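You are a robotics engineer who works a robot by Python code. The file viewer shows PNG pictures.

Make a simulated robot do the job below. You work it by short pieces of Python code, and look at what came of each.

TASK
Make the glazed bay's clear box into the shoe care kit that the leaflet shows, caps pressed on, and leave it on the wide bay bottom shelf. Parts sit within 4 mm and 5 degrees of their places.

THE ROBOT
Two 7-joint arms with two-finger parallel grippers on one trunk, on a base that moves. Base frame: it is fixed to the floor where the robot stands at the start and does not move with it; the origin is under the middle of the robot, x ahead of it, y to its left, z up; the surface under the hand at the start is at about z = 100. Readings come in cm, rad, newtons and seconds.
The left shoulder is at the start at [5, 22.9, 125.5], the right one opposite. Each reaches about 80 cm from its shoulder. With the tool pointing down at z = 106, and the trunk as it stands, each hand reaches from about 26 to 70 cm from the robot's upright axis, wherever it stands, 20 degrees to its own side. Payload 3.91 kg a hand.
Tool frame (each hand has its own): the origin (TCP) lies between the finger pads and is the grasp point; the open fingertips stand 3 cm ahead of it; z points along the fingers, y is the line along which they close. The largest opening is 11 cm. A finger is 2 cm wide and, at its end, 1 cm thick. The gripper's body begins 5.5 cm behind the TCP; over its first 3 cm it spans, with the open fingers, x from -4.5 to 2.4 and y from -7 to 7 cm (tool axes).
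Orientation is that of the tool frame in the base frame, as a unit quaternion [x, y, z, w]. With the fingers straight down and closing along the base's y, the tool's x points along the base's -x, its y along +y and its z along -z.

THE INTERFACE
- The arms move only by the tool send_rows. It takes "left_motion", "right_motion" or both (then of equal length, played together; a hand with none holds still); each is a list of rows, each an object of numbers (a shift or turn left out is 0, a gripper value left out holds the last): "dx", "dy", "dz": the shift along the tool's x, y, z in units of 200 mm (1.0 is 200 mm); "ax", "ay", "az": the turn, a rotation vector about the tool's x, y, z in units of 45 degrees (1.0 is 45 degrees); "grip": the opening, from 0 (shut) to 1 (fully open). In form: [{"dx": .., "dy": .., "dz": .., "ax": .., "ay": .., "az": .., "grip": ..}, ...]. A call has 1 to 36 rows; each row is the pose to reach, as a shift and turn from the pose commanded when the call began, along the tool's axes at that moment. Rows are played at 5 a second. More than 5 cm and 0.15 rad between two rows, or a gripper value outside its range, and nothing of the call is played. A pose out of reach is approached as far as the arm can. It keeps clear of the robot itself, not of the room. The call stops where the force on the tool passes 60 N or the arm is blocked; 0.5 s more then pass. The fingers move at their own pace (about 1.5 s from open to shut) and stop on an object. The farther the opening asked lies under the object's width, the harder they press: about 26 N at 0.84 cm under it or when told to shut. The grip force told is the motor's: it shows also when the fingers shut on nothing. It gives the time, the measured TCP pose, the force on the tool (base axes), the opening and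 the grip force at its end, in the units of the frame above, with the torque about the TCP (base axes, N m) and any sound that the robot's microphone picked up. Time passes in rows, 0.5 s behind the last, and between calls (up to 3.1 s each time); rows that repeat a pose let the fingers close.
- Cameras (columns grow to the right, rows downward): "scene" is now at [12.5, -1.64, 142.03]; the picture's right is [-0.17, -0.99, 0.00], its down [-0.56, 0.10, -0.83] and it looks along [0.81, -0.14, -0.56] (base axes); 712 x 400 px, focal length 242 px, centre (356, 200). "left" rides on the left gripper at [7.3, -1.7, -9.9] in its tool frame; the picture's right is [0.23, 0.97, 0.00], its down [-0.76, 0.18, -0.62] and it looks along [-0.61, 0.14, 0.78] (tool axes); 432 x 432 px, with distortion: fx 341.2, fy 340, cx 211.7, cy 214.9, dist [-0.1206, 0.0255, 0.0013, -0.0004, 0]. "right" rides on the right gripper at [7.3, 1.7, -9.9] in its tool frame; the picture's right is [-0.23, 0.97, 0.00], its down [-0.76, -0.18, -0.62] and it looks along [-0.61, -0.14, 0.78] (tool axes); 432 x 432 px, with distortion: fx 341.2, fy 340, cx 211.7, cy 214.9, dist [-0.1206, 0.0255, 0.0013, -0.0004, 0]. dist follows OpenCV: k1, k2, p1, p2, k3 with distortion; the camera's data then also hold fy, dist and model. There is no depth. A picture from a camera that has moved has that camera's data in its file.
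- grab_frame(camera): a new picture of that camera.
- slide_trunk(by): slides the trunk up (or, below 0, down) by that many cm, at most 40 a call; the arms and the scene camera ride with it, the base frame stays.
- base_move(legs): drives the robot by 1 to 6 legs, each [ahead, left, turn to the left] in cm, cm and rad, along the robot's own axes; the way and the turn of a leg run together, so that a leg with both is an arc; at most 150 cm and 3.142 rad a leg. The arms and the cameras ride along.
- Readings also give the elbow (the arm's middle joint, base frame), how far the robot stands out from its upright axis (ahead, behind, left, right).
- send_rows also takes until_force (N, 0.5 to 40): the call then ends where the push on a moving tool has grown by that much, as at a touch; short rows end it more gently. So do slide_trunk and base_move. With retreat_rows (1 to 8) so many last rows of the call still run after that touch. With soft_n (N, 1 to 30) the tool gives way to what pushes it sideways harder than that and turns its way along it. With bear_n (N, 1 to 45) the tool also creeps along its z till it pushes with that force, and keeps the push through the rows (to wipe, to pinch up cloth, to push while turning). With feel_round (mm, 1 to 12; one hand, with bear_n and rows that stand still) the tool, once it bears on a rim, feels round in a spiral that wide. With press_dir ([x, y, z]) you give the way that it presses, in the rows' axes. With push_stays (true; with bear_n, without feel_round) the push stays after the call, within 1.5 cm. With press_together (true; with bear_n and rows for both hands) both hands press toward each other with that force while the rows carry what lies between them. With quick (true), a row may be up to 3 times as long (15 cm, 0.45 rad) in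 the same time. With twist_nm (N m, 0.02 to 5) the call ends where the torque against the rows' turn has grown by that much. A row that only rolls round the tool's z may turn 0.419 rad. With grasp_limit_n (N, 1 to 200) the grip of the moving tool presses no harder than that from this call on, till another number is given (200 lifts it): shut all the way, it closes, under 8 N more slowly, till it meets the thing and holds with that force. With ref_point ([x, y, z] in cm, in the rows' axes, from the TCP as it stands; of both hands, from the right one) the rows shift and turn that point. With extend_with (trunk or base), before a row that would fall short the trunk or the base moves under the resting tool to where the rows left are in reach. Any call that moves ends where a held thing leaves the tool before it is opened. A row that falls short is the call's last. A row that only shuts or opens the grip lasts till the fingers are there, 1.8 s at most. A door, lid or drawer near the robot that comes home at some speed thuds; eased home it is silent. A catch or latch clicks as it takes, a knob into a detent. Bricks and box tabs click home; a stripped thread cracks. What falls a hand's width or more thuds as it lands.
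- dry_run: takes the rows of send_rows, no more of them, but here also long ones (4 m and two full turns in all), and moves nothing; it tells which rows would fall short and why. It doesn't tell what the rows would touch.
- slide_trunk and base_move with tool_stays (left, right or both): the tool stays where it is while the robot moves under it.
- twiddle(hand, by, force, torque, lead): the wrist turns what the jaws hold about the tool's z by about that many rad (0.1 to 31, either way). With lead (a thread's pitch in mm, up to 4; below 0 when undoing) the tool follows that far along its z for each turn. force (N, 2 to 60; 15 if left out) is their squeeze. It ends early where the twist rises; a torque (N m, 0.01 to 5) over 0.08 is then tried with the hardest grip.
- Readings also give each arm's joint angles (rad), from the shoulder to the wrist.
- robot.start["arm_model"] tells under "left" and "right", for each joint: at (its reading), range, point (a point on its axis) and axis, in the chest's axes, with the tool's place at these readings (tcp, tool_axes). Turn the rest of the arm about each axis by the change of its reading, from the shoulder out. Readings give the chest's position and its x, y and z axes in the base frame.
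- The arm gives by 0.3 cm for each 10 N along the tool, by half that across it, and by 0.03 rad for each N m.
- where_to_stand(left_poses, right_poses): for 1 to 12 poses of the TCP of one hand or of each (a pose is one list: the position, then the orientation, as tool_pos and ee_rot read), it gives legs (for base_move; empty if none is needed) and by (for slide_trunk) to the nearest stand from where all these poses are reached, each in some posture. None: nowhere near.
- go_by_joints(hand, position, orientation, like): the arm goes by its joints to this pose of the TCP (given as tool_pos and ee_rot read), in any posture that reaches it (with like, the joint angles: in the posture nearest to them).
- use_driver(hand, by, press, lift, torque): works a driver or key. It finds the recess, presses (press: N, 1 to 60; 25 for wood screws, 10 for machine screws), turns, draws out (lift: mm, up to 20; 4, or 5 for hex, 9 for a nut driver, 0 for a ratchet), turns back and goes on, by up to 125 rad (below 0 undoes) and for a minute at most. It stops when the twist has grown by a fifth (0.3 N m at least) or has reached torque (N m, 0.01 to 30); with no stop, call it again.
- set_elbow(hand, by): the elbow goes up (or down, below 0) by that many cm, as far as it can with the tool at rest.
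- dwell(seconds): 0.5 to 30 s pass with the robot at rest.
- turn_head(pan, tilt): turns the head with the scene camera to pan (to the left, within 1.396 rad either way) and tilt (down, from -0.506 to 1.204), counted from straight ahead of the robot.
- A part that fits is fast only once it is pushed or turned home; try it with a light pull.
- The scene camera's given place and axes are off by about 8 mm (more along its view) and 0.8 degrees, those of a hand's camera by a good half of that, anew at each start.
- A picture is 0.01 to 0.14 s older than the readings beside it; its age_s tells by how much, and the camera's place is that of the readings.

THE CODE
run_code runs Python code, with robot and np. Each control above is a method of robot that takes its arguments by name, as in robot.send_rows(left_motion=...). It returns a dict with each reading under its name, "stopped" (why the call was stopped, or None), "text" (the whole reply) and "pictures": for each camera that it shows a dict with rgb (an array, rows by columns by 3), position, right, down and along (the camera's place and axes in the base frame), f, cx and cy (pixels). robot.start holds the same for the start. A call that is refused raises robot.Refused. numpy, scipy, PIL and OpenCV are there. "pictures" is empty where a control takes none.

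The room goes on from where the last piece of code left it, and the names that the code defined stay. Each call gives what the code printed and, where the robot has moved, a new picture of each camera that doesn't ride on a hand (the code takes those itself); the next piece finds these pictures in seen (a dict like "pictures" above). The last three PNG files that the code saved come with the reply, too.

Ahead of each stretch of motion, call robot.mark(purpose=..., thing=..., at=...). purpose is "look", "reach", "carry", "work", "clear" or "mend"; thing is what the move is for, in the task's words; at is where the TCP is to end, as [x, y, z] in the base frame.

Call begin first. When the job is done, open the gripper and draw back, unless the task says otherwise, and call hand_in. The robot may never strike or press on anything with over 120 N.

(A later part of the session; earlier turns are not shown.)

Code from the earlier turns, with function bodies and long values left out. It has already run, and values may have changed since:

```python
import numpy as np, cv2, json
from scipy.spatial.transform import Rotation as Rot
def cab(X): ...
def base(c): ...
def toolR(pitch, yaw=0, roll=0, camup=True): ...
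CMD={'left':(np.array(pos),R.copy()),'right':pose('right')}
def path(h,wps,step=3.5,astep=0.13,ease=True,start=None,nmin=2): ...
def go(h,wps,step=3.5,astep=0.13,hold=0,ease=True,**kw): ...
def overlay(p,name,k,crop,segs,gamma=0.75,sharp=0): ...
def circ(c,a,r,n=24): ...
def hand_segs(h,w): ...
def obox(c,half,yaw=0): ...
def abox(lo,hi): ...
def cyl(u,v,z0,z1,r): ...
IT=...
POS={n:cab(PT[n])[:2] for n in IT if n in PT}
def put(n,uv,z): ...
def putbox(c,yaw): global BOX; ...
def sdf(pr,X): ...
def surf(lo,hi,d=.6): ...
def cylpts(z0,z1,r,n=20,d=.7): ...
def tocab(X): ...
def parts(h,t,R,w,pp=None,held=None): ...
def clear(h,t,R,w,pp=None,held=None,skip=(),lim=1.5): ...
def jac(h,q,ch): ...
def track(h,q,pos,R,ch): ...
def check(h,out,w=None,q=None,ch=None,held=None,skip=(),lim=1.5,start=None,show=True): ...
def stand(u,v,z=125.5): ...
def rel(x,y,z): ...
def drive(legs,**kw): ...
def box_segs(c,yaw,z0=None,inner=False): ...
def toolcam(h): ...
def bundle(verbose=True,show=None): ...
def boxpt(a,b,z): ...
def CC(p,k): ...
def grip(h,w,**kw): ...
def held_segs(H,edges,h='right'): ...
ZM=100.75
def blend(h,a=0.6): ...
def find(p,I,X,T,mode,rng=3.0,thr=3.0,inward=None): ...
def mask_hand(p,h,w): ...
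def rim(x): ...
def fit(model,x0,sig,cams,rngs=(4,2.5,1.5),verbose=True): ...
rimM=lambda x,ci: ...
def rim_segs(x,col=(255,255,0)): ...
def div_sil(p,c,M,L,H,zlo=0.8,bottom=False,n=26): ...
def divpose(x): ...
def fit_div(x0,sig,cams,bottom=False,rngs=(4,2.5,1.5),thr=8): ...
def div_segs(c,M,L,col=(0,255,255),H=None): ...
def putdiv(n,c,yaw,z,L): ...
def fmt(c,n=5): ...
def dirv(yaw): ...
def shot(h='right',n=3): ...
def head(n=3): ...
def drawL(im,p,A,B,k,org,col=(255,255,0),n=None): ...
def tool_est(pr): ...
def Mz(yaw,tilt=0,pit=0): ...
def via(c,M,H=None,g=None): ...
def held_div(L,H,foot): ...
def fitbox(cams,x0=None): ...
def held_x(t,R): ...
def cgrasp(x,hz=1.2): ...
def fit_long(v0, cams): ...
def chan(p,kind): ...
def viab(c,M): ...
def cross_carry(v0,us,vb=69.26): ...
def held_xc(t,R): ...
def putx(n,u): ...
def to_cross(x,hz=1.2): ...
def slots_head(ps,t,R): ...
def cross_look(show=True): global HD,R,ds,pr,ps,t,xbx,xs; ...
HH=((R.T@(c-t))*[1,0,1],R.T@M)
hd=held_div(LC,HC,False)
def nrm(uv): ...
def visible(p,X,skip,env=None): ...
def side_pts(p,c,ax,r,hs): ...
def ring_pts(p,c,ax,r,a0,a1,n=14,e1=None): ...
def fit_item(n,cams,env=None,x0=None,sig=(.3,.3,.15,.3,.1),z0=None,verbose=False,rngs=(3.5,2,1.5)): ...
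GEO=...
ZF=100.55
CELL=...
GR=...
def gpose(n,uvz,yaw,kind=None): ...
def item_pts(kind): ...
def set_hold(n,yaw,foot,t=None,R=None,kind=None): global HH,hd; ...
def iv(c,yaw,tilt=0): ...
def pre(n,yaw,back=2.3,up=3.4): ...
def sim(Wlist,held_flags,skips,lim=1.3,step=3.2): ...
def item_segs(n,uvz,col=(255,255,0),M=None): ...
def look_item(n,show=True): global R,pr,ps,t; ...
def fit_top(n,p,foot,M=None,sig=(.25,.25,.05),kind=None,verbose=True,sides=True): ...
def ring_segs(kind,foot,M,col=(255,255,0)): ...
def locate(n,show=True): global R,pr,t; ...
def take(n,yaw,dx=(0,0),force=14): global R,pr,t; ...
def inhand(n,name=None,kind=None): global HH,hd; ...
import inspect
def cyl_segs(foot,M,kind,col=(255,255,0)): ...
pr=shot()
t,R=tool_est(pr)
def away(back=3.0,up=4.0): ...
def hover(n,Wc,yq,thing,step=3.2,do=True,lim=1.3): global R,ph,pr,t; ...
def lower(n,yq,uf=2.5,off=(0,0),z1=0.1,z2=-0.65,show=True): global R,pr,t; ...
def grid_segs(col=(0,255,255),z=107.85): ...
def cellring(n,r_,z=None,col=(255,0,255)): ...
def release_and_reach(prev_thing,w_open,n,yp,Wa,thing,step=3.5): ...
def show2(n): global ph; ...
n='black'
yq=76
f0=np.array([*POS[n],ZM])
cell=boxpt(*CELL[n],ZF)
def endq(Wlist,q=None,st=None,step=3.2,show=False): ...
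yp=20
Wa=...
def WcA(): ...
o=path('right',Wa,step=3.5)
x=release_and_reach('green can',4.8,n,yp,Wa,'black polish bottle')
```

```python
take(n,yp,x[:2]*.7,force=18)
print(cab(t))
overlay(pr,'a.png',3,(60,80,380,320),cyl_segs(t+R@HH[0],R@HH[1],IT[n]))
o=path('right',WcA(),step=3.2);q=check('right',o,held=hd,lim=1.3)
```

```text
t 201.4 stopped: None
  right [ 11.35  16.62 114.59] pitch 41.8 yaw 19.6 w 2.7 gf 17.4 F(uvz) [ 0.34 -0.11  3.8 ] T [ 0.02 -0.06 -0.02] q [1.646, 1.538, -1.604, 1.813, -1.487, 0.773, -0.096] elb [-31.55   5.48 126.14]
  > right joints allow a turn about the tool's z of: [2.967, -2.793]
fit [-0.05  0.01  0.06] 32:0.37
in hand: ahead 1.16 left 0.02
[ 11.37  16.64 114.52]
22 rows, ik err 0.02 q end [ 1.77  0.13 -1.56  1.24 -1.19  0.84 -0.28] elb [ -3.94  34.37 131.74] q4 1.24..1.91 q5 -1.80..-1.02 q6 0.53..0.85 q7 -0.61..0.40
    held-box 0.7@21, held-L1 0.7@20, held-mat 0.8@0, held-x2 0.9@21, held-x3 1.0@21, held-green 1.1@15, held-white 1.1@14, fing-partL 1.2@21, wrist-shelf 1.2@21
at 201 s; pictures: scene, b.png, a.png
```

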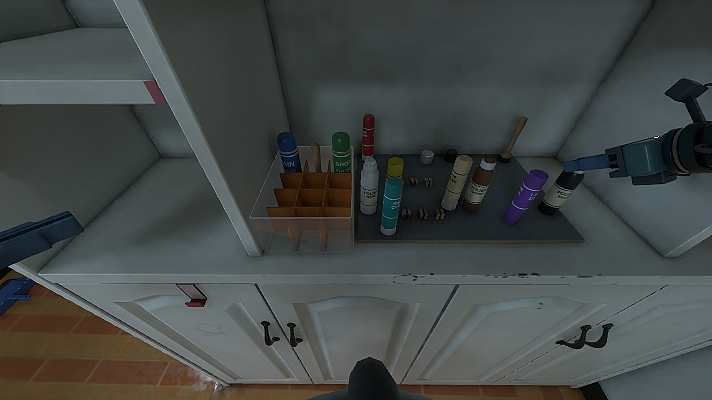

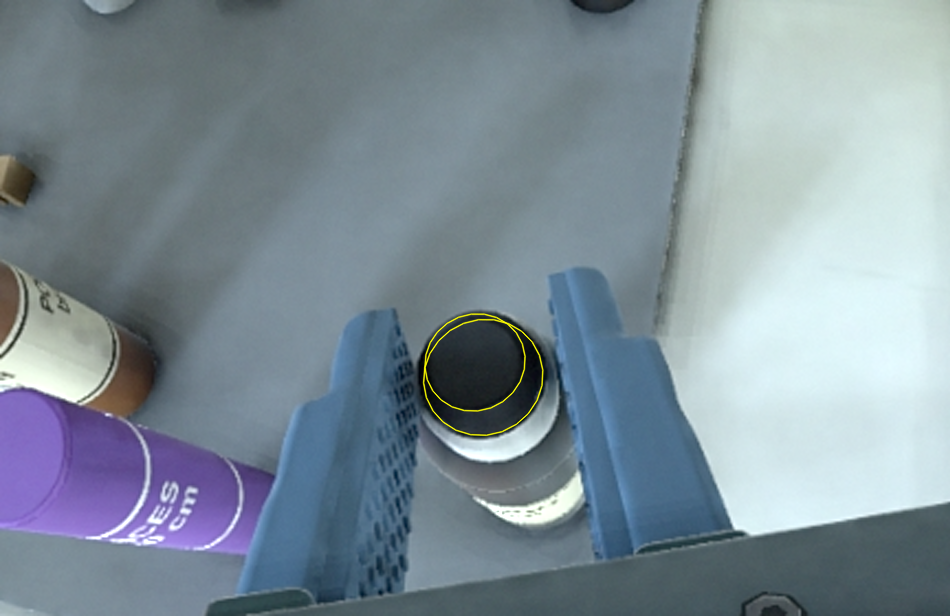

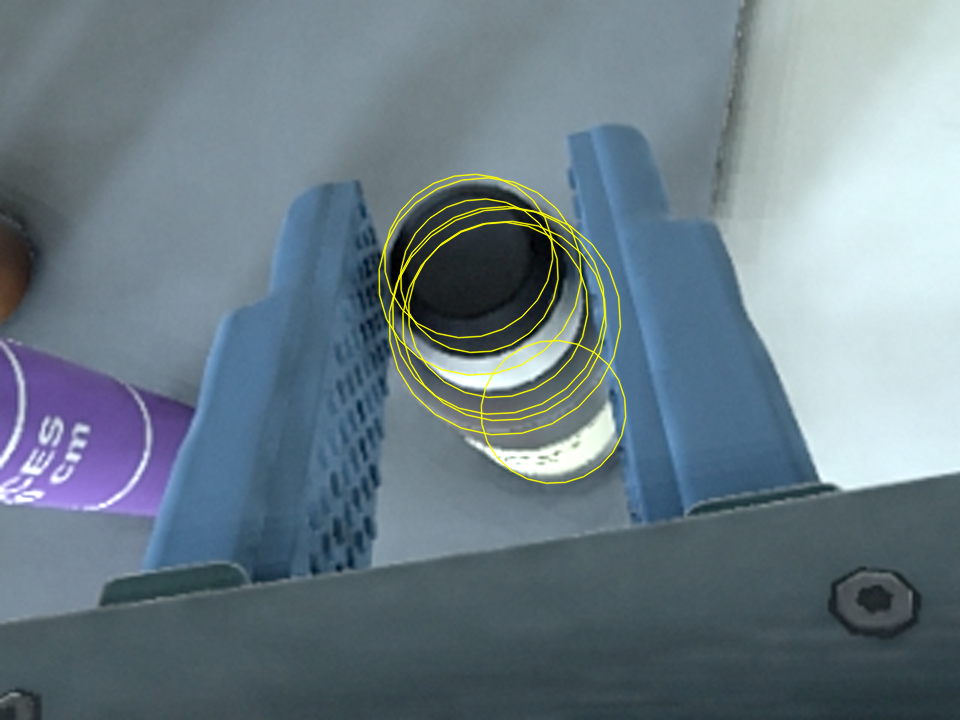

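```python
robot.mark(purpose="carry",thing="black polish bottle",at=list(map(float,base(iv(cell,yq)[0]))))
r=go('right',WcA()[:2],step=3.0);blend('right',.5)
pr=shot();t,R=tool_est(pr);inhand(n,'b.png')
overlay(pr,'a.png',3,(60,80,380,320),cyl_segs(t+R@HH[0],R@HH[1],IT[n])[:24])
ph=head();overlay(ph,'c.png',6,(470,90,640,240),cyl_segs(t+R@HH[0],R@HH[1],IT[n]))
```

```text
t 202.8 stopped: None
  right [ 16.53  21.06 118.34] pitch 40.1 yaw 19.6 w 2.53 gf 15.4 F(uvz) [ 0.11  0.34 -1.  ] T [-0.    0.04 -0.01] q [1.669, 1.344, -1.546, 1.731, -1.58, 0.817, 0.061] elb [-25.4    6.93 126.96]
  > right joints allow a turn about the tool's z of: [2.793, -2.967]
fit [-0.08 -0.07  0.02] 30:0.67
in hand: ahead 1.08 left -0.05
at 203 s; pictures: scene, b.png, a.png, c.png
```

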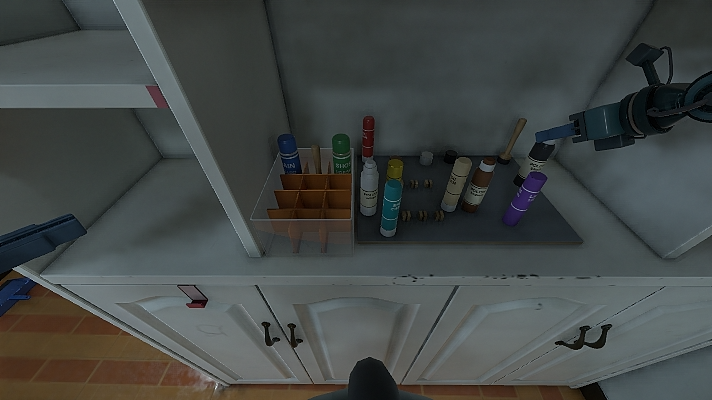

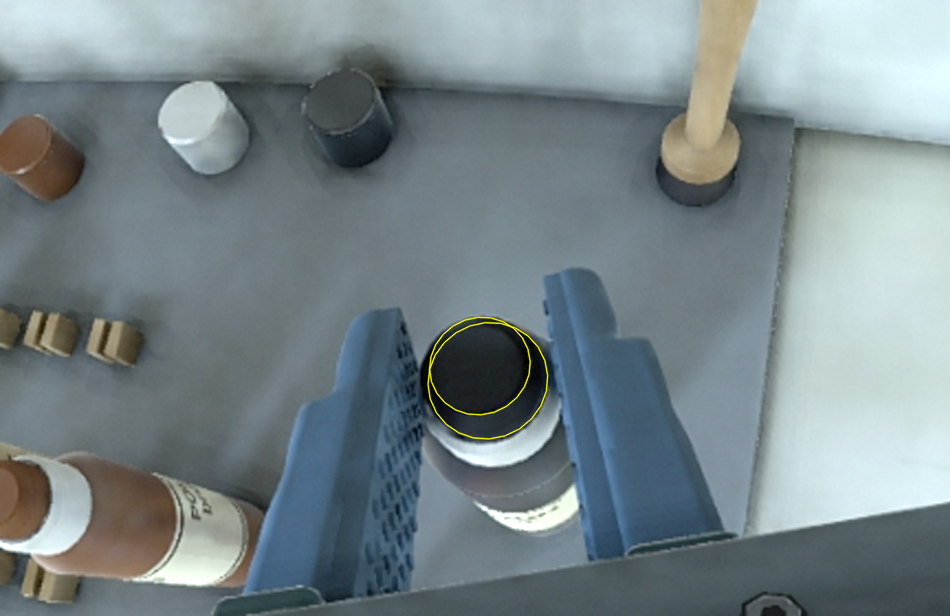

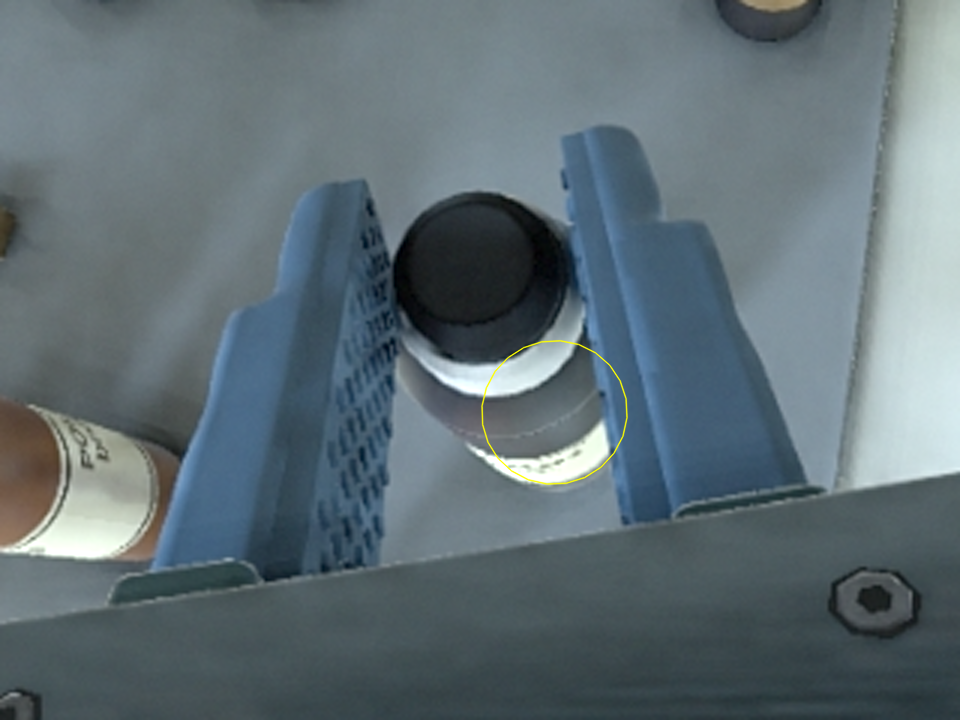

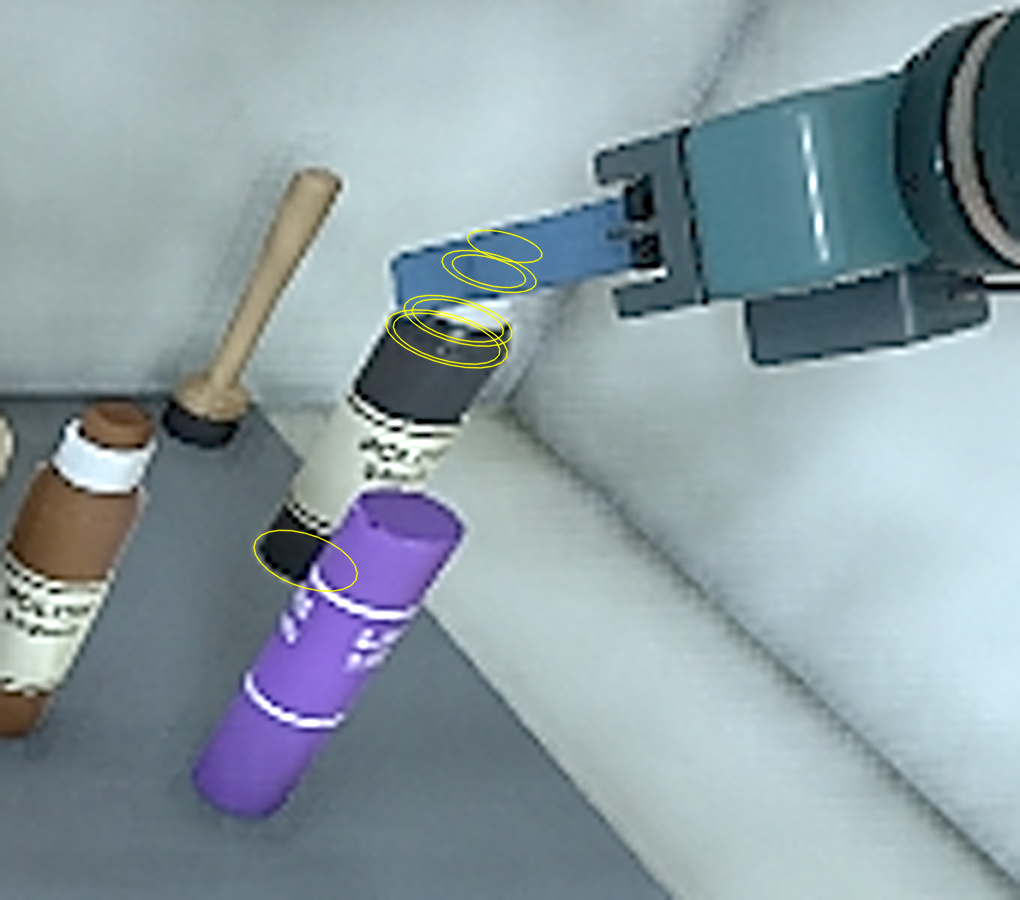

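```python
HH=(HH[0]-0.15*HH[1][:,2],HH[1]);inhand(n)
GR['polish']=(42,1.2,13.9,2.6)
hover(n,WcA()[2:],yq,'black polish bottle',step=3.0)
```

```text
fit [0.05 0.02 0.04] 31:0.77
in hand: ahead 1.13 left -0.03
21 rows, ik err 0.01 q end [ 1.75  0.14 -1.56  1.25 -1.21  0.84 -0.27] elb [ -3.82  34.33 131.9 ] q4 1.25..1.91 q5 -1.80..-1.03 q6 0.53..0.84 q7 -0.60..0.39
    held-box 0.7@20, held-L1 0.7@19, held-x2 0.9@20, held-white 1.0@12, held-x3 1.0@20, wrist-shelf 1.1@20, held-green 1.1@13, fing-partL 1.2@20
t 207.5 stopped: None
  right [ 14.5   74.16 122.35] pitch 41.6 yaw 75.6 w 2.53 gf 14.6 F(uvz) [ 0.96 -0.46 -0.6 ] T [-0.02  0.01  0.02] q [1.763, 0.134, -1.576, 1.246, -1.194, 0.827, -0.276] elb [ -3.87  34.06 132.25]
  > right joints allow a turn about the tool's z of: [4.189, -2.793]
fit [-0.02  0.05  0.06] 26:0.36
in hand: ahead 1.11 left 0.01
foot [ 14.75  75.28 108.44] axis [-0. -0.  1.] cell [ 14.79  75.14 100.55]
fit [ 12.09  69.37  -0.03  22.42  16.85 110.97] 12:0.04
box seen by hand [ 0.07  0.06 -0.36]
at 207 s; pictures: scene, a.png, b.png
```

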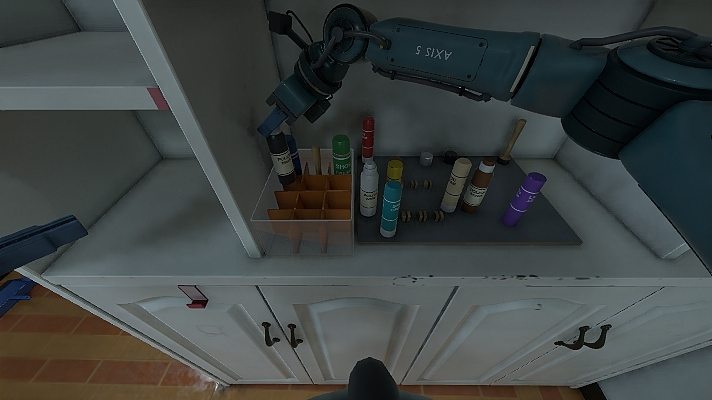

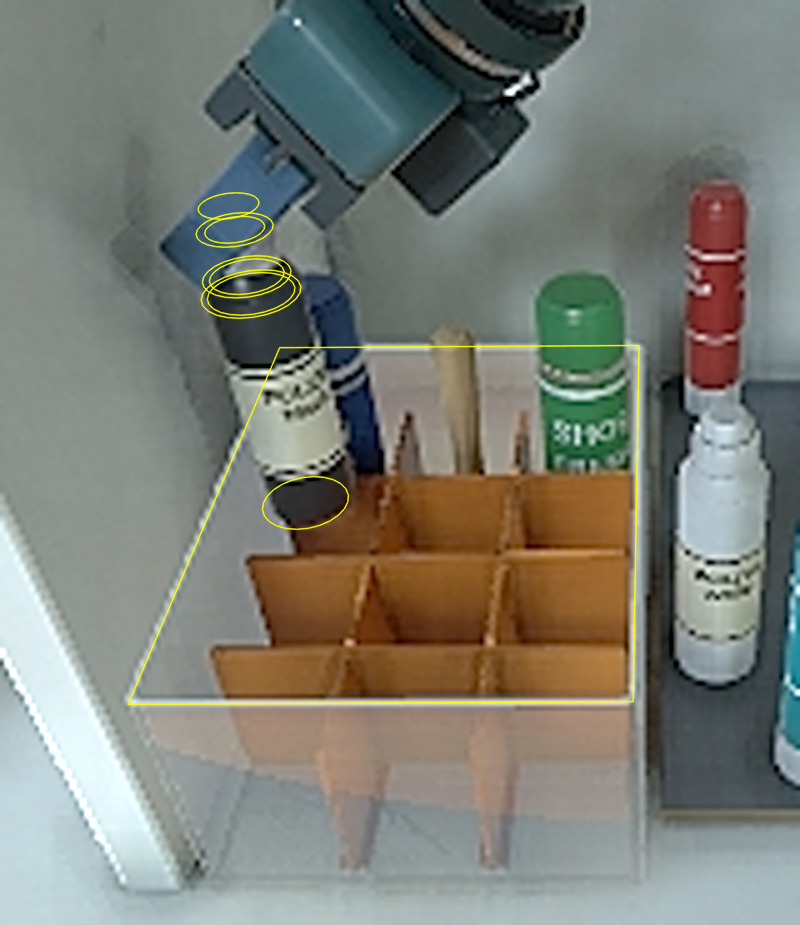

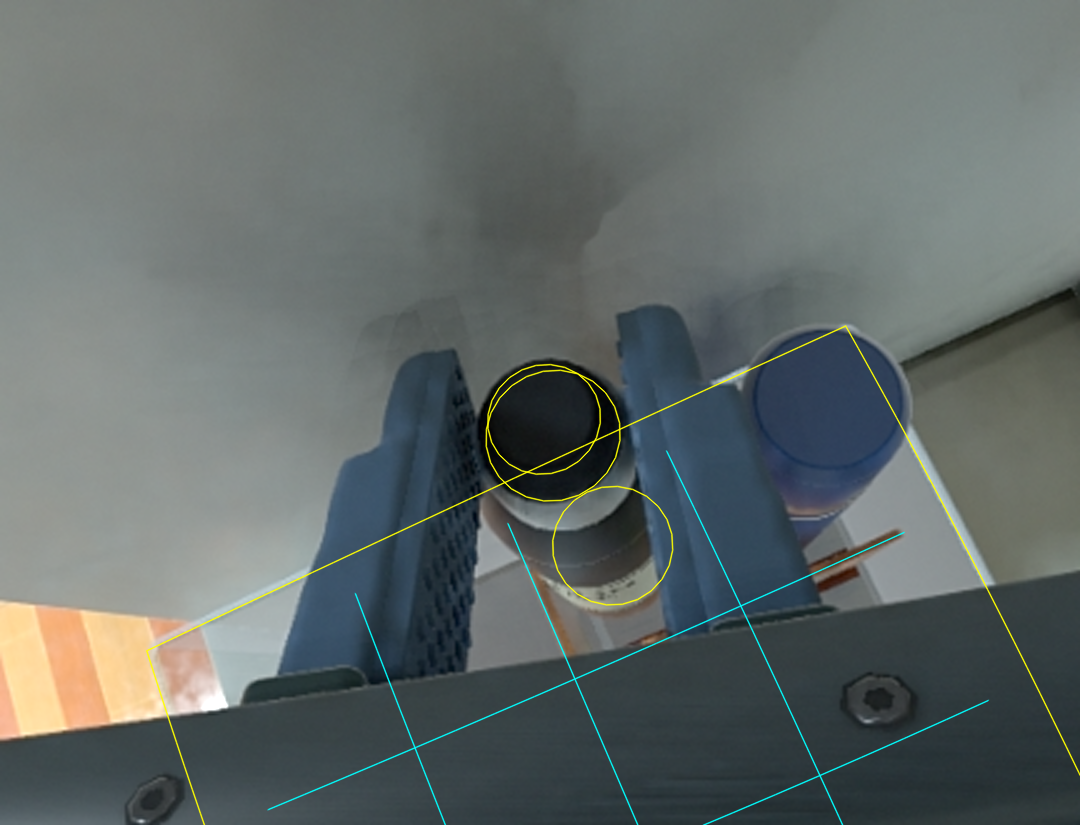

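```python
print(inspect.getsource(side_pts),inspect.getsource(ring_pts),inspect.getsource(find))
def tilt_hold(H,th,dy=0,pz=11.7):
    """held frame turned by th (deg; foot toward the hand if >0) about the pads' contact"""
    piv=H[0]+pz*H[1][:,2];M=H[1]@Rot.from_rotvec(np.radians([0,th,0])).as_matrix()
    return (piv-pz*M[:,2]+dy*M[:,1],M)
def fit_tilt(n,pz=11.7,hs=(0.8,9.3),use_foot=True,x0=(0,0)):
    kind=IT[n];r_=GEO[kind]['r'];tc,Rt=pr['tool']
    def mod(x,ci):
        H=tilt_hold(HH,x[0],x[1],pz)
        if ci==0:
            f_=t+R@H[0];M=R@H[1];X,T=side_pts(ph,f_,M[:,2],r_,np.linspace(*hs,16))
        else:
            f_=tc+Rt@H[0];M=Rt@H[1];X,T=ring_pts(pr,f_+.15*M[:,2],M[:,2],r_,-45,45,10)
        return [(X,T,'rgb','any',None,4)]
    return fit(mod,list(x0),[2,.05],[ph,pr] if use_foot else [ph],(4,2.5,1.5))[0]
xs=fit_tilt(n,use_foot=False,x0=(1.5,0));xb=fit_tilt(n,x0=(1.5,0))
H2=tilt_hold(HH,*xs);print(cab(t+R@H2[0]))
S=cyl_segs(t+R@H2[0],R@H2[1],IT[n])
overlay(ph,'a.png',9,(245,100,325,200),S[:48])
overlay(pr,'b.png',5,(160,120,320,280),S[:48])
```

```text
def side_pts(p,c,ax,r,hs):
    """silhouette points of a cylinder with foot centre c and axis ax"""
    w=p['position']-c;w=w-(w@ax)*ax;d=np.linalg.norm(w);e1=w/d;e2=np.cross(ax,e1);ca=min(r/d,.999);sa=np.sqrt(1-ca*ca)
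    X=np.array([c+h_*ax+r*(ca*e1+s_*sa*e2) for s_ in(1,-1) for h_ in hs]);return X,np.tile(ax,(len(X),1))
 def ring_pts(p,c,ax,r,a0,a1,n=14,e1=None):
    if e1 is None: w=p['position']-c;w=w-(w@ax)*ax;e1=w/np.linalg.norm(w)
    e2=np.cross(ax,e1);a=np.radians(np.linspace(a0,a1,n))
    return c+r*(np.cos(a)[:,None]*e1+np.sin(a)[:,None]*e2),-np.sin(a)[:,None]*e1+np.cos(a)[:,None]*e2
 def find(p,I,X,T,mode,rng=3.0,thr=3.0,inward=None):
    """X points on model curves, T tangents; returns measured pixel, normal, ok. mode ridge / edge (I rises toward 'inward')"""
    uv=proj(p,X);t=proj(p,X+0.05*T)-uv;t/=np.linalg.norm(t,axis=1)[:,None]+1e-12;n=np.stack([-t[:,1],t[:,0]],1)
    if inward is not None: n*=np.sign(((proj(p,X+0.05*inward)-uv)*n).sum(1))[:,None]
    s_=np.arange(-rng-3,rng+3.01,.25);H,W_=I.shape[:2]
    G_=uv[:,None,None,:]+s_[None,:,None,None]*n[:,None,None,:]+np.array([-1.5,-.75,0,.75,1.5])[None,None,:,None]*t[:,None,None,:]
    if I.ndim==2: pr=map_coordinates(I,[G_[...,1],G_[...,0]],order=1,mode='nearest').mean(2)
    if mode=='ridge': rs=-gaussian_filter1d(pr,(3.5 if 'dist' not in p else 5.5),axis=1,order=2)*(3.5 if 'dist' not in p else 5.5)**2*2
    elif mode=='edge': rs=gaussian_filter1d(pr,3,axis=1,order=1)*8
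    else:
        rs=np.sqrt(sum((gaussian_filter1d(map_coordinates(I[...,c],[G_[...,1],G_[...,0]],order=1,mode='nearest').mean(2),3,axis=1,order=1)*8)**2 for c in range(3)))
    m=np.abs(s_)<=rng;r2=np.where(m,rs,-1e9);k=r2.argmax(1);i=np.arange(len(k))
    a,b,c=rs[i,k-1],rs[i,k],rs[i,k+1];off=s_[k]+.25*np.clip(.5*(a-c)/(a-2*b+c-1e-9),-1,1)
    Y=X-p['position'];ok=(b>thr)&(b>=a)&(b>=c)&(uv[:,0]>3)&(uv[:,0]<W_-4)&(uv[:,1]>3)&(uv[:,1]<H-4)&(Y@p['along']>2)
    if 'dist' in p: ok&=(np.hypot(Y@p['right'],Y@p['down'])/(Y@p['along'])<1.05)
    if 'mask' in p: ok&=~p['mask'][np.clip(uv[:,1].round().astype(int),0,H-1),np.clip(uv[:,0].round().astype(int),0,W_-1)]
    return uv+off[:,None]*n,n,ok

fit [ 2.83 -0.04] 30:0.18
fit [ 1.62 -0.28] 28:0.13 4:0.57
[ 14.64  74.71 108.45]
at 207 s; pictures: a.png, b.png
```

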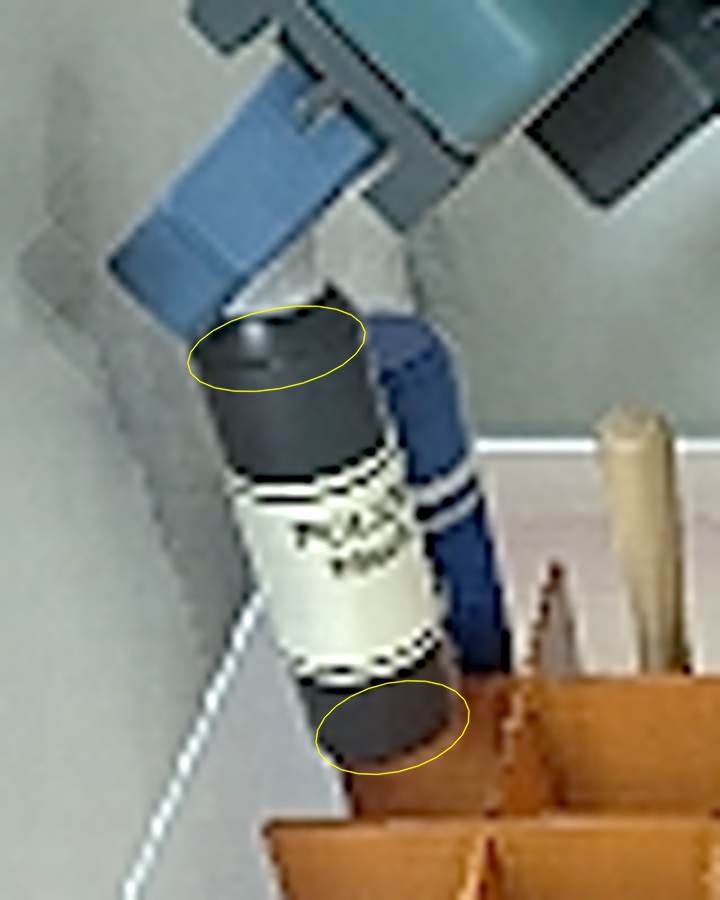

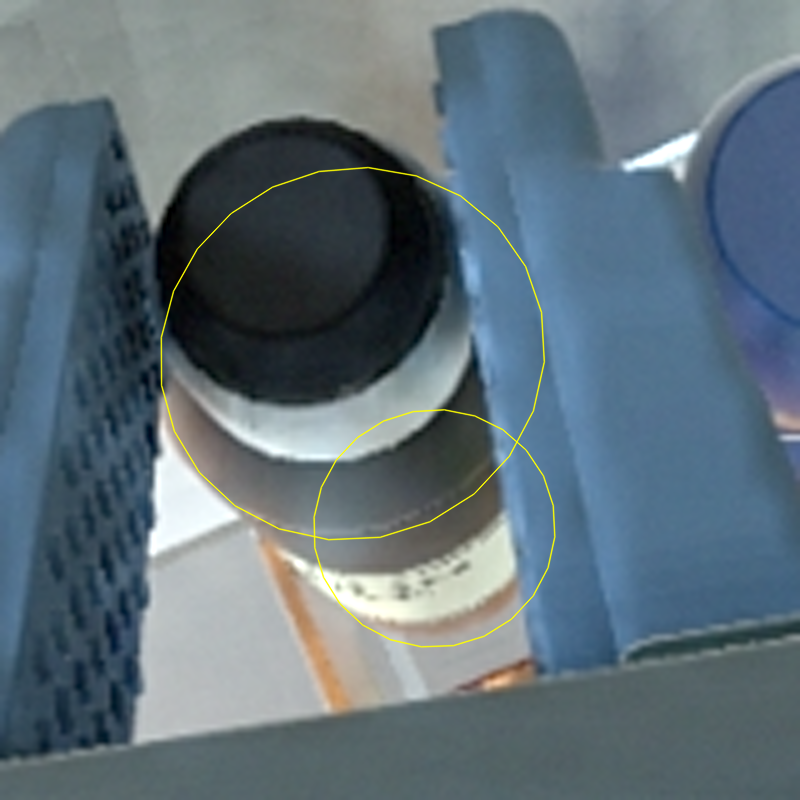

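```python
HH=tilt_hold(HH,1.8);hd=item_pts(IT[n])@HH[1].T+HH[0]
r=lower(n,yq,off=(0.05,.08))
```

```text
t 212.0 stopped: stopped in row 10 (right hand): the force on the tool changed by as much as was asked; the commanded pose now lies on the row's line, as far along as the tool got
  right [ 14.39  74.04 114.04] pitch 40.0 yaw 75.9 w 2.53 gf 15.1 F(uvz) [ 0.9  -0.27  0.6 ] T [ 0.07 -0.02 -0.01] q [1.616, 0.157, -1.641, 1.295, -1.279, 0.674, -0.298] elb [ -3.3   33.73 127.49]
  > right joints allow a turn about the tool's z of: [4.538, -2.618]
  > stopped in row 10 (right hand): the force on the tool changed by as much as was asked; the commanded pose now lies on the row's line, as far along as the tool got
fit [ 0.03  0.03 -0.03] 26:0.32
in hand: ahead 1.21 left 0.04
foot [ 14.58  75.3  100.18] axis [ 0.01 -0.    1.  ] cell [ 14.84  75.22 100.55]
fit [ 11.86  69.32   0.03  22.42  16.85 110.97] 21:0.06
box seen by hand [-0.16  0.01 -0.3 ]
at 212 s; pictures: scene, a.png, b.png
```

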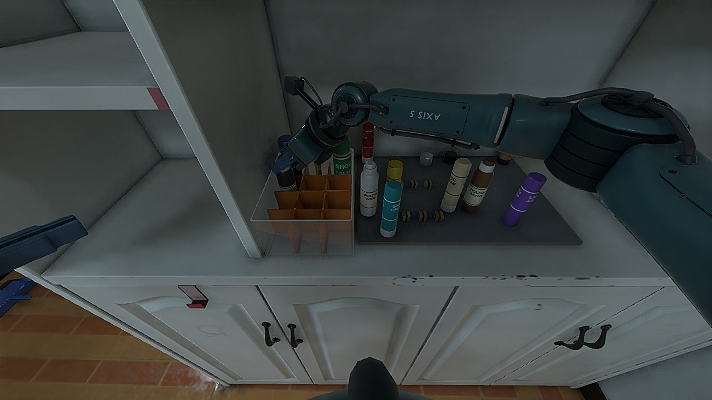

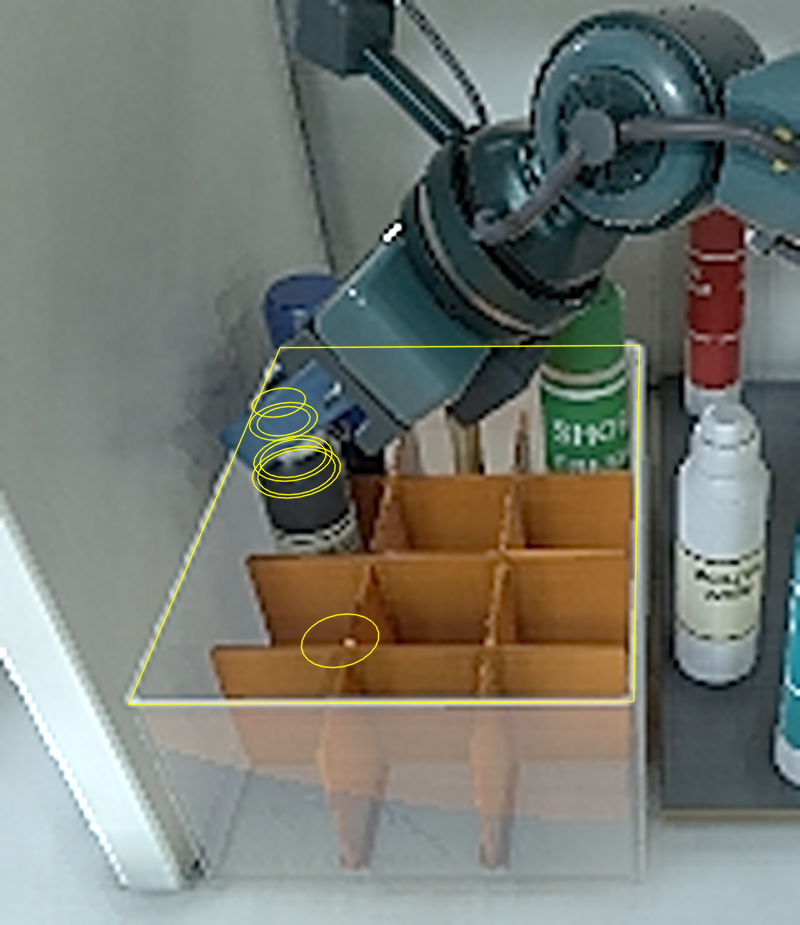

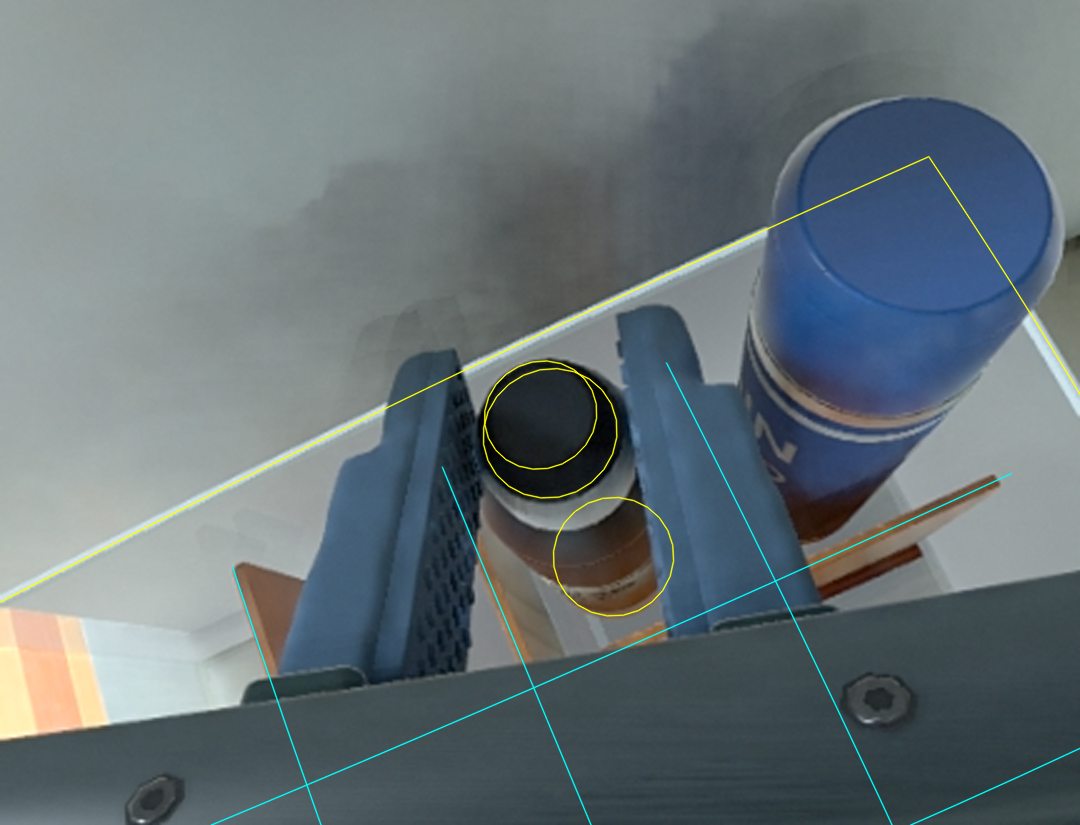

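```python
put('black',[14.7,75.25],ZF);CMD['right']=(t,R)
GR['polish']=(42,1.4,13.8,2.6)
n='brown';yp=65;yq=72
f0=np.array([*POS[n],ZM]);set_hold(n,yp,f0);cell=boxpt(*CELL[n],ZF)
Wa=[away(2.5,4.0),([13.8,60,120],toolR(40,73),4.1),([13,43,120.3],toolR(41,68)),([12.2,32.5,120],toolR(42,65)),pre(n,yp)]
def WcA(): return [iv(f0+[.3,-.1,2.5],yp),iv([18,34.5,105],yp-3,2),iv([20.3,40,107.5],60,7),iv([20.3,48,110.5],62,15),iv([19.3,55,112.4],66,21),iv([16.4,60.4,112.6],70,22),iv([14.6,64.8,112.2],72,20),iv([14.7,68,109.8],72,8),iv(cell+[0,0,7.9],yq)]
o=path('right',Wa,step=3.5);q=check('right',o,w=3.2);
sim([Wa,[gpose(n,f0,yp)],WcA(),[iv(cell-[0,0,.3],yq)]],[0,0,2.65,3.4],[[],[n],[n],[n]])
```

```text
15 rows, ik err 0.02 q end [ 1.61  1.23 -1.49  1.63 -0.95  1.08 -0.85] elb [-22.12   8.03 127.06] q4 1.32..1.71 q5 -1.28..-0.95 q6 0.68..1.09 q7 -0.85..-0.26
    fing-black 0.2@0, fing-blue 0.8@0, fing-partL 1.4@0
16 rows, ik err 0.02 q end [ 1.61  1.23 -1.49  1.63 -0.95  1.08 -0.85] elb [-22.12   8.03 127.06] q4 1.32..1.71 q5 -1.28..-0.95 q6 0.68..1.09 q7 -0.85..-0.26
    fing-black -0.1@0, fing-blue 1.0@1
3 rows, ik err 0.01 q end [ 1.55  1.18 -1.52  1.64 -0.98  0.98 -0.86] elb [-20.79   8.63 126.26] q4 1.63..1.64 q5 -0.98..-0.96 q6 0.98..1.07 q7 -0.86..-0.85
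    
16 rows, ik err 0.02 q end [ 1.85  0.32 -1.7   1.43 -1.13  0.75 -0.24] elb [ -5.43  28.76 134.42] q4 1.43..1.74 q5 -1.13..-0.94 q6 0.53..1.04 q7 -0.84..-0.24
    fore-shelf 0.6@15, held-box 0.8@11, held-mat 0.8@0, held-x2 0.9@15, held-L1 0.9@15, held-L2 0.9@15, held-x3 1.0@15, held-green 1.1@10, held-white 1.2@10, wrist-shelf 1.2@15, cam-shelf 1.2@12
4 rows, ik err 0.01 q end [ 1.73  0.32 -1.79  1.47 -1.22  0.6  -0.24] elb [ -4.69  28.64 130.79] q4 1.44..1.47 q5 -1.22..-1.14 q6 0.60..0.73 q7 -0.24..-0.24
    held-counter -0.1@3, held-L1 0.0@3, held-box 0.1@3, held-L2 0.1@3, held-x2 0.8@0, held-x3 0.9@0, fore-shelf 1.0@0
at 212 s; pictures: none, as the robot has not moved
```

```python
def WcB(y1,y2,yq,tl=21): return [iv(f0+[.3,-.1,2.5],yp-2),iv([18,34.5,105],(yp+y1)/2,2),iv([20.3,40,107.5],y1,7),iv([20.3,48,110.5],y1,15),iv([19.3,55,112.4],y2,tl),iv([16.4,60.4,112.6],(y2+yq)/2,tl+1),iv([14.6,64.8,112.2],yq,tl-1),iv([14.7,68,109.8],yq,8),iv(cell+[0,0,7.9],yq)]
qa,_,_=endq([Wa,[gpose(n,f0,yp)]]);T_,R_=gpose(n,f0,yp);st=(base(T_),R_)
for y1,y2,yq_ in ((45,45,45),(35,35,35),(25,25,25),(40,50,65),(50,55,60),(40,40,50)):
    print(y1,y2,yq_);o=path('right',WcB(y1,y2,yq_),step=3.0,start=st);q=check('right',o,q=qa,start=st,held=hd,skip=[n],w=2.6,lim=1.3)
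    o2=path('right',[iv(cell-[0,0,.3],yq_)],start=o[-1][:2]);check('right',o2,q=q,start=o[-1][:2],held=hd,skip=[n,'counter','L1','L2','x2','x3',('held','box')],w=3.3,lim=1.3)
```

```text
45 45 45
17 rows, ik err 0.01 q end [ 1.81  0.29 -1.59  1.63 -1.86  0.92  0.72] elb [ -4.95  29.62 133.4 ] q4 1.58..2.07 q5 -2.32..-0.99 q6 0.49..1.00 q7 -0.83..0.99
    wrist-shelf 0.7@16, held-mat 0.8@0, held-box 0.9@12, held-x2 0.9@16, held-L1 0.9@16, held-L2 1.0@16, held-x3 1.0@16, held-white 1.0@10, held-green 1.1@11, cam-shelf 1.2@13, fore-shelf 1.3@16
4 rows, ik err 0.01 q end [ 1.67  0.29 -1.68  1.67 -2.07  0.82  0.84] elb [ -4.29  29.5  129.27] q4 1.63..1.67 q5 -2.07..-1.88 q6 0.82..0.91 q7 0.73..0.84
    
35 35 35
18 rows, ik err 0.01 q end [ 1.78  0.24 -1.55  1.64 -2.01  1.07  0.96] elb [ -4.51  31.15 132.88] q4 1.64..2.14 q5 -2.49..-0.99 q6 0.64..1.07 q7 -0.83..1.23
    wrist-shelf 0.4@17, held-mat 0.8@0, held-box 0.9@13, held-x2 1.0@17, held-L1 1.0@17, held-white 1.0@11, held-L2 1.0@17, held-x3 1.0@17, held-green 1.2@12, cam-shelf 1.2@14
4 rows, ik err 0.01 q end [ 1.65  0.24 -1.65  1.68 -2.21  0.99  1.07] elb [ -3.92  31.01 128.64] q4 1.65..1.68 q5 -2.21..-2.03 q6 0.99..1.06 q7 0.97..1.07
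    wrist-shelf 1.2@0
25 25 25
19 rows, ik err 0.01 q end [ 1.77  0.17 -1.53  1.63 -2.11  1.23  1.15] elb [ -4.18  33.18 132.7 ] q4 1.63..2.16 q5 -2.58..-0.99 q6 0.73..1.26 q7 -0.83..1.42
    wrist-shelf 0.4@18, held-mat 0.8@0, held-box 0.9@14, held-x2 0.9@18, held-L1 0.9@18, held-white 0.9@13, held-L2 1.0@18, held-x3 1.0@18, held-green 1.2@14, cam-shelf 1.2@15
4 rows, ik err 0.01 q end [ 1.64  0.18 -1.64  1.67 -2.29  1.15  1.26] elb [ -3.61  33.05 128.49] q4 1.64..1.67 q5 -2.29..-2.13 q6 1.15..1.22 q7 1.16..1.26
    wrist-shelf 1.2@0
40 50 65
16 rows, ik err 0.02 q end [ 1.81  0.33 -1.63  1.5  -1.38  0.77  0.05] elb [ -5.27  28.44 133.49] q4 1.50..1.92 q5 -1.77..-0.99 q6 0.41..1.00 q7 -0.83..0.38
    held-mat 0.8@0, held-box 0.8@11, held-x2 0.9@15, held-L1 0.9@15, held-L2 0.9@15, held-x3 1.0@15, held-white 1.1@10, fore-shelf 1.1@15, held-green 1.2@11, cam-shelf 1.2@12
4 rows, ik err 0.01 q end [ 1.7   0.33 -1.73  1.54 -1.51  0.62  0.09] elb [ -4.67  28.29 129.95] q4 1.51..1.54 q5 -1.51..-1.39 q6 0.62..0.75 q7 0.05..0.09
    
50 55 60
16 rows, ik err 0.01 q end [ 1.85  0.33 -1.67  1.54 -1.48  0.74  0.23] elb [ -5.5   28.56 134.51] q4 1.54..1.92 q5 -1.70..-0.99 q6 0.38..1.00 q7 -0.83..0.36
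    fore-shelf 0.6@15, held-mat 0.8@0, held-box 0.8@11, held-x2 0.9@15, held-L1 0.9@15, held-L2 1.0@15, held-x3 1.0@15, held-white 1.1@10, held-green 1.1@11, cam-shelf 1.2@12
4 rows, ik err 0.01 q end [ 1.74  0.32 -1.78  1.58 -1.65  0.6   0.32] elb [ -4.75  28.56 131.05] q4 1.55..1.58 q5 -1.65..-1.49 q6 0.60..0.73 q7 0.24..0.32
    fore-shelf 1.1@0
40 40 50
17 rows, ik err 0.02 q end [ 1.84  0.31 -1.63  1.61 -1.74  0.83  0.58] elb [ -5.27  29.12 134.19] q4 1.61..2.06 q5 -2.25..-0.99 q6 0.56..1.00 q7 -0.83..0.89
    held-mat 0.8@0, held-box 0.9@12, wrist-shelf 0.9@16, fore-shelf 0.9@16, held-x2 0.9@16, held-L1 0.9@16, held-L2 1.0@16, held-white 1.0@11, held-x3 1.0@16, held-green 1.1@11, cam-shelf 1.2@13
4 rows, ik err 0.01 q end [ 1.71  0.31 -1.73  1.64 -1.95  0.72  0.7 ] elb [ -4.51  29.06 130.26] q4 1.61..1.64 q5 -1.95..-1.76 q6 0.72..0.82 q7 0.59..0.70
at 212 s; pictures: none, as the robot has not moved
```

```python
x=release_and_reach('black polish bottle',3.25,n,yp,Wa,'brown polish bottle')
```

```text
t 216.2 stopped: None
  right [ 12.22  30.64 118.26] pitch 42.0 yaw 64.9 w 4.13 gf 0.1 F(uvz) [ 0.01 -0.41  0.  ] T [-0.01 -0.03  0.02] q [1.595, 1.223, -1.459, 1.621, -0.962, 1.093, -0.843] elb [-22.14   8.34 126.93]
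  > right joints allow a turn about the tool's z of: [4.189, -2.094]
fit [0.11 0.01 0.06] 41:0.50
at 216 s; pictures: scene, a.png, b.png
```

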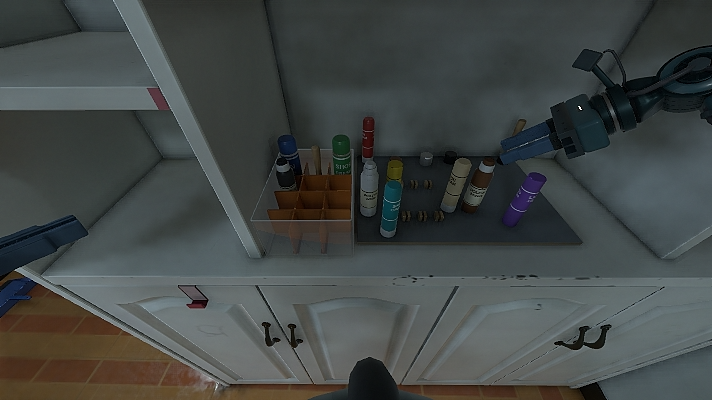

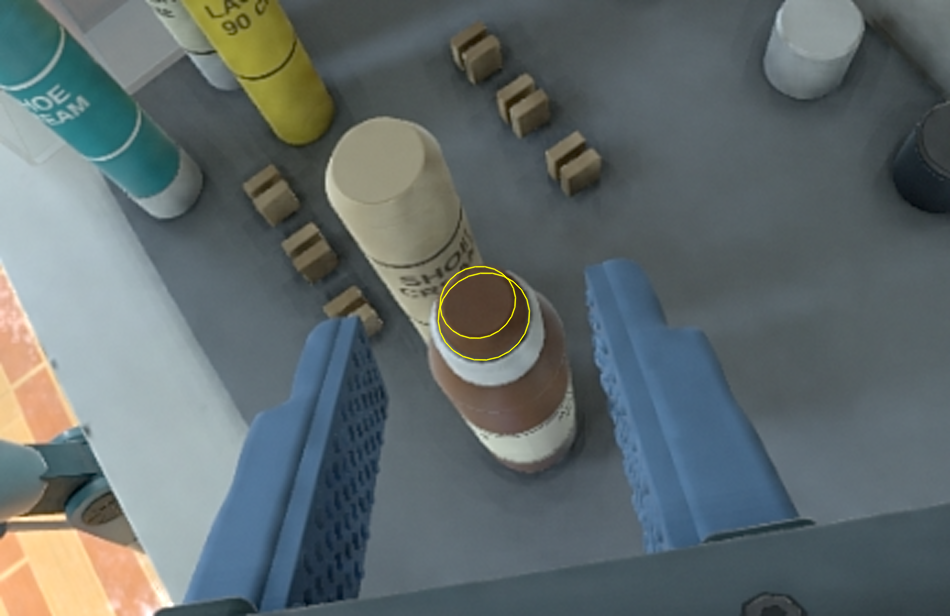

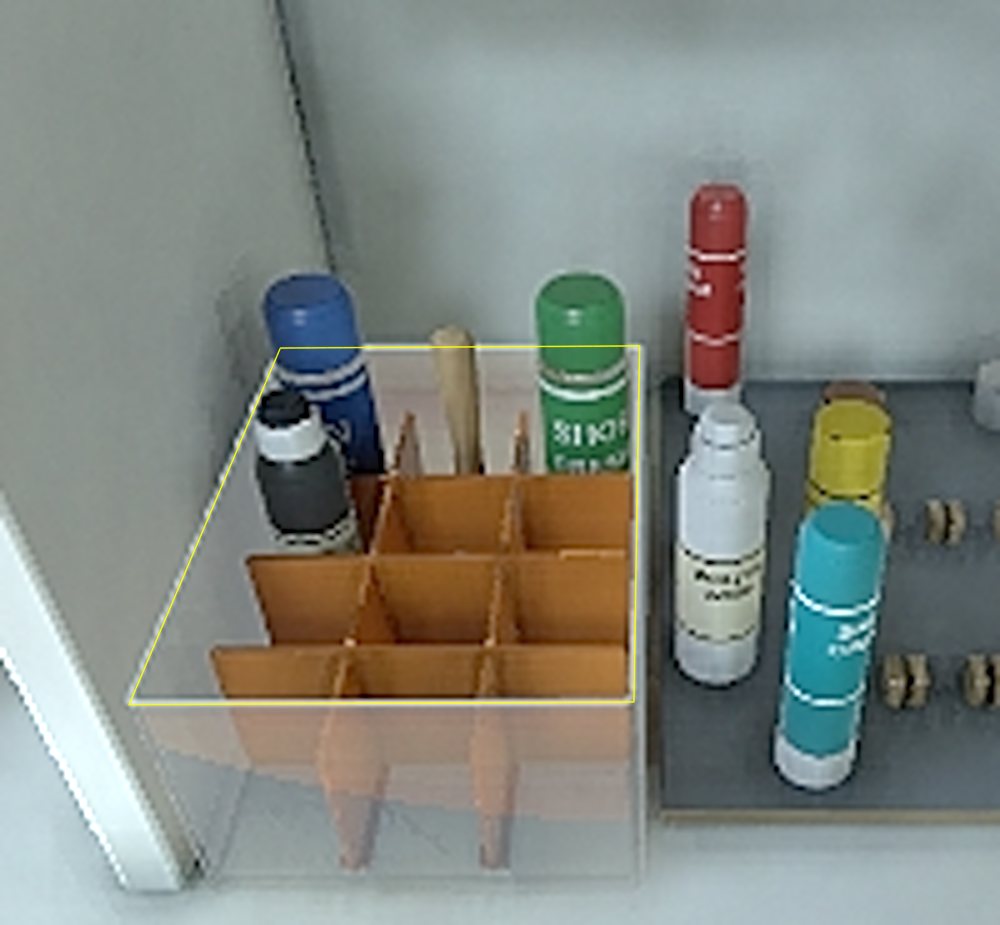

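```python
take(n,yp,x[:2]*.7,force=26)
print(cab(t))
overlay(pr,'a.png',4,(120,100,340,290),cyl_segs(t+R@HH[0],R@HH[1],IT[n])[:24]+ring_segs(IT[n],t+R@HH[0],R@HH[1]))
yq=65
Wc=WcB(40,50,yq,19);Wc[-1]=iv(cell+[0,0,7.7],yq,2)
o=path('right',Wc,step=3.0);q=check('right',o,held=hd,lim=1.3)
```

```text
t 217.9 stopped: None
  right [ 13.01  32.85 114.71] pitch 41.8 yaw 64.8 w 2.54 gf 25.8 F(uvz) [0.11 0.34 3.  ] T [ 0.07 -0.    0.  ] q [1.524, 1.18, -1.48, 1.639, -0.993, 0.99, -0.848] elb [-20.75   8.58 125.85]
  > right joints allow a turn about the tool's z of: [4.014, -2.094]
fit [0.04 0.15 0.07] 24:0.32
in hand: ahead 1.41 left 0.07
[ 13.02  32.86 114.7 ]
16 rows, ik err 0.01 q end [ 1.77  0.36 -1.6   1.54 -1.44  0.75  0.07] elb [ -5.35  27.41 132.38] q4 1.54..1.90 q5 -1.77..-1.00 q6 0.47..1.01 q7 -0.82..0.36
    held-mat 0.7@0, cam-shelf 0.8@12, held-L2 0.8@15, held-x2 0.8@15, held-L1 0.9@15, held-x3 0.9@15, held-box 1.0@11, held-green 1.1@11, held-white 1.2@10, held-counter 1.3@0
at 218 s; pictures: scene, b.png, a.png
```

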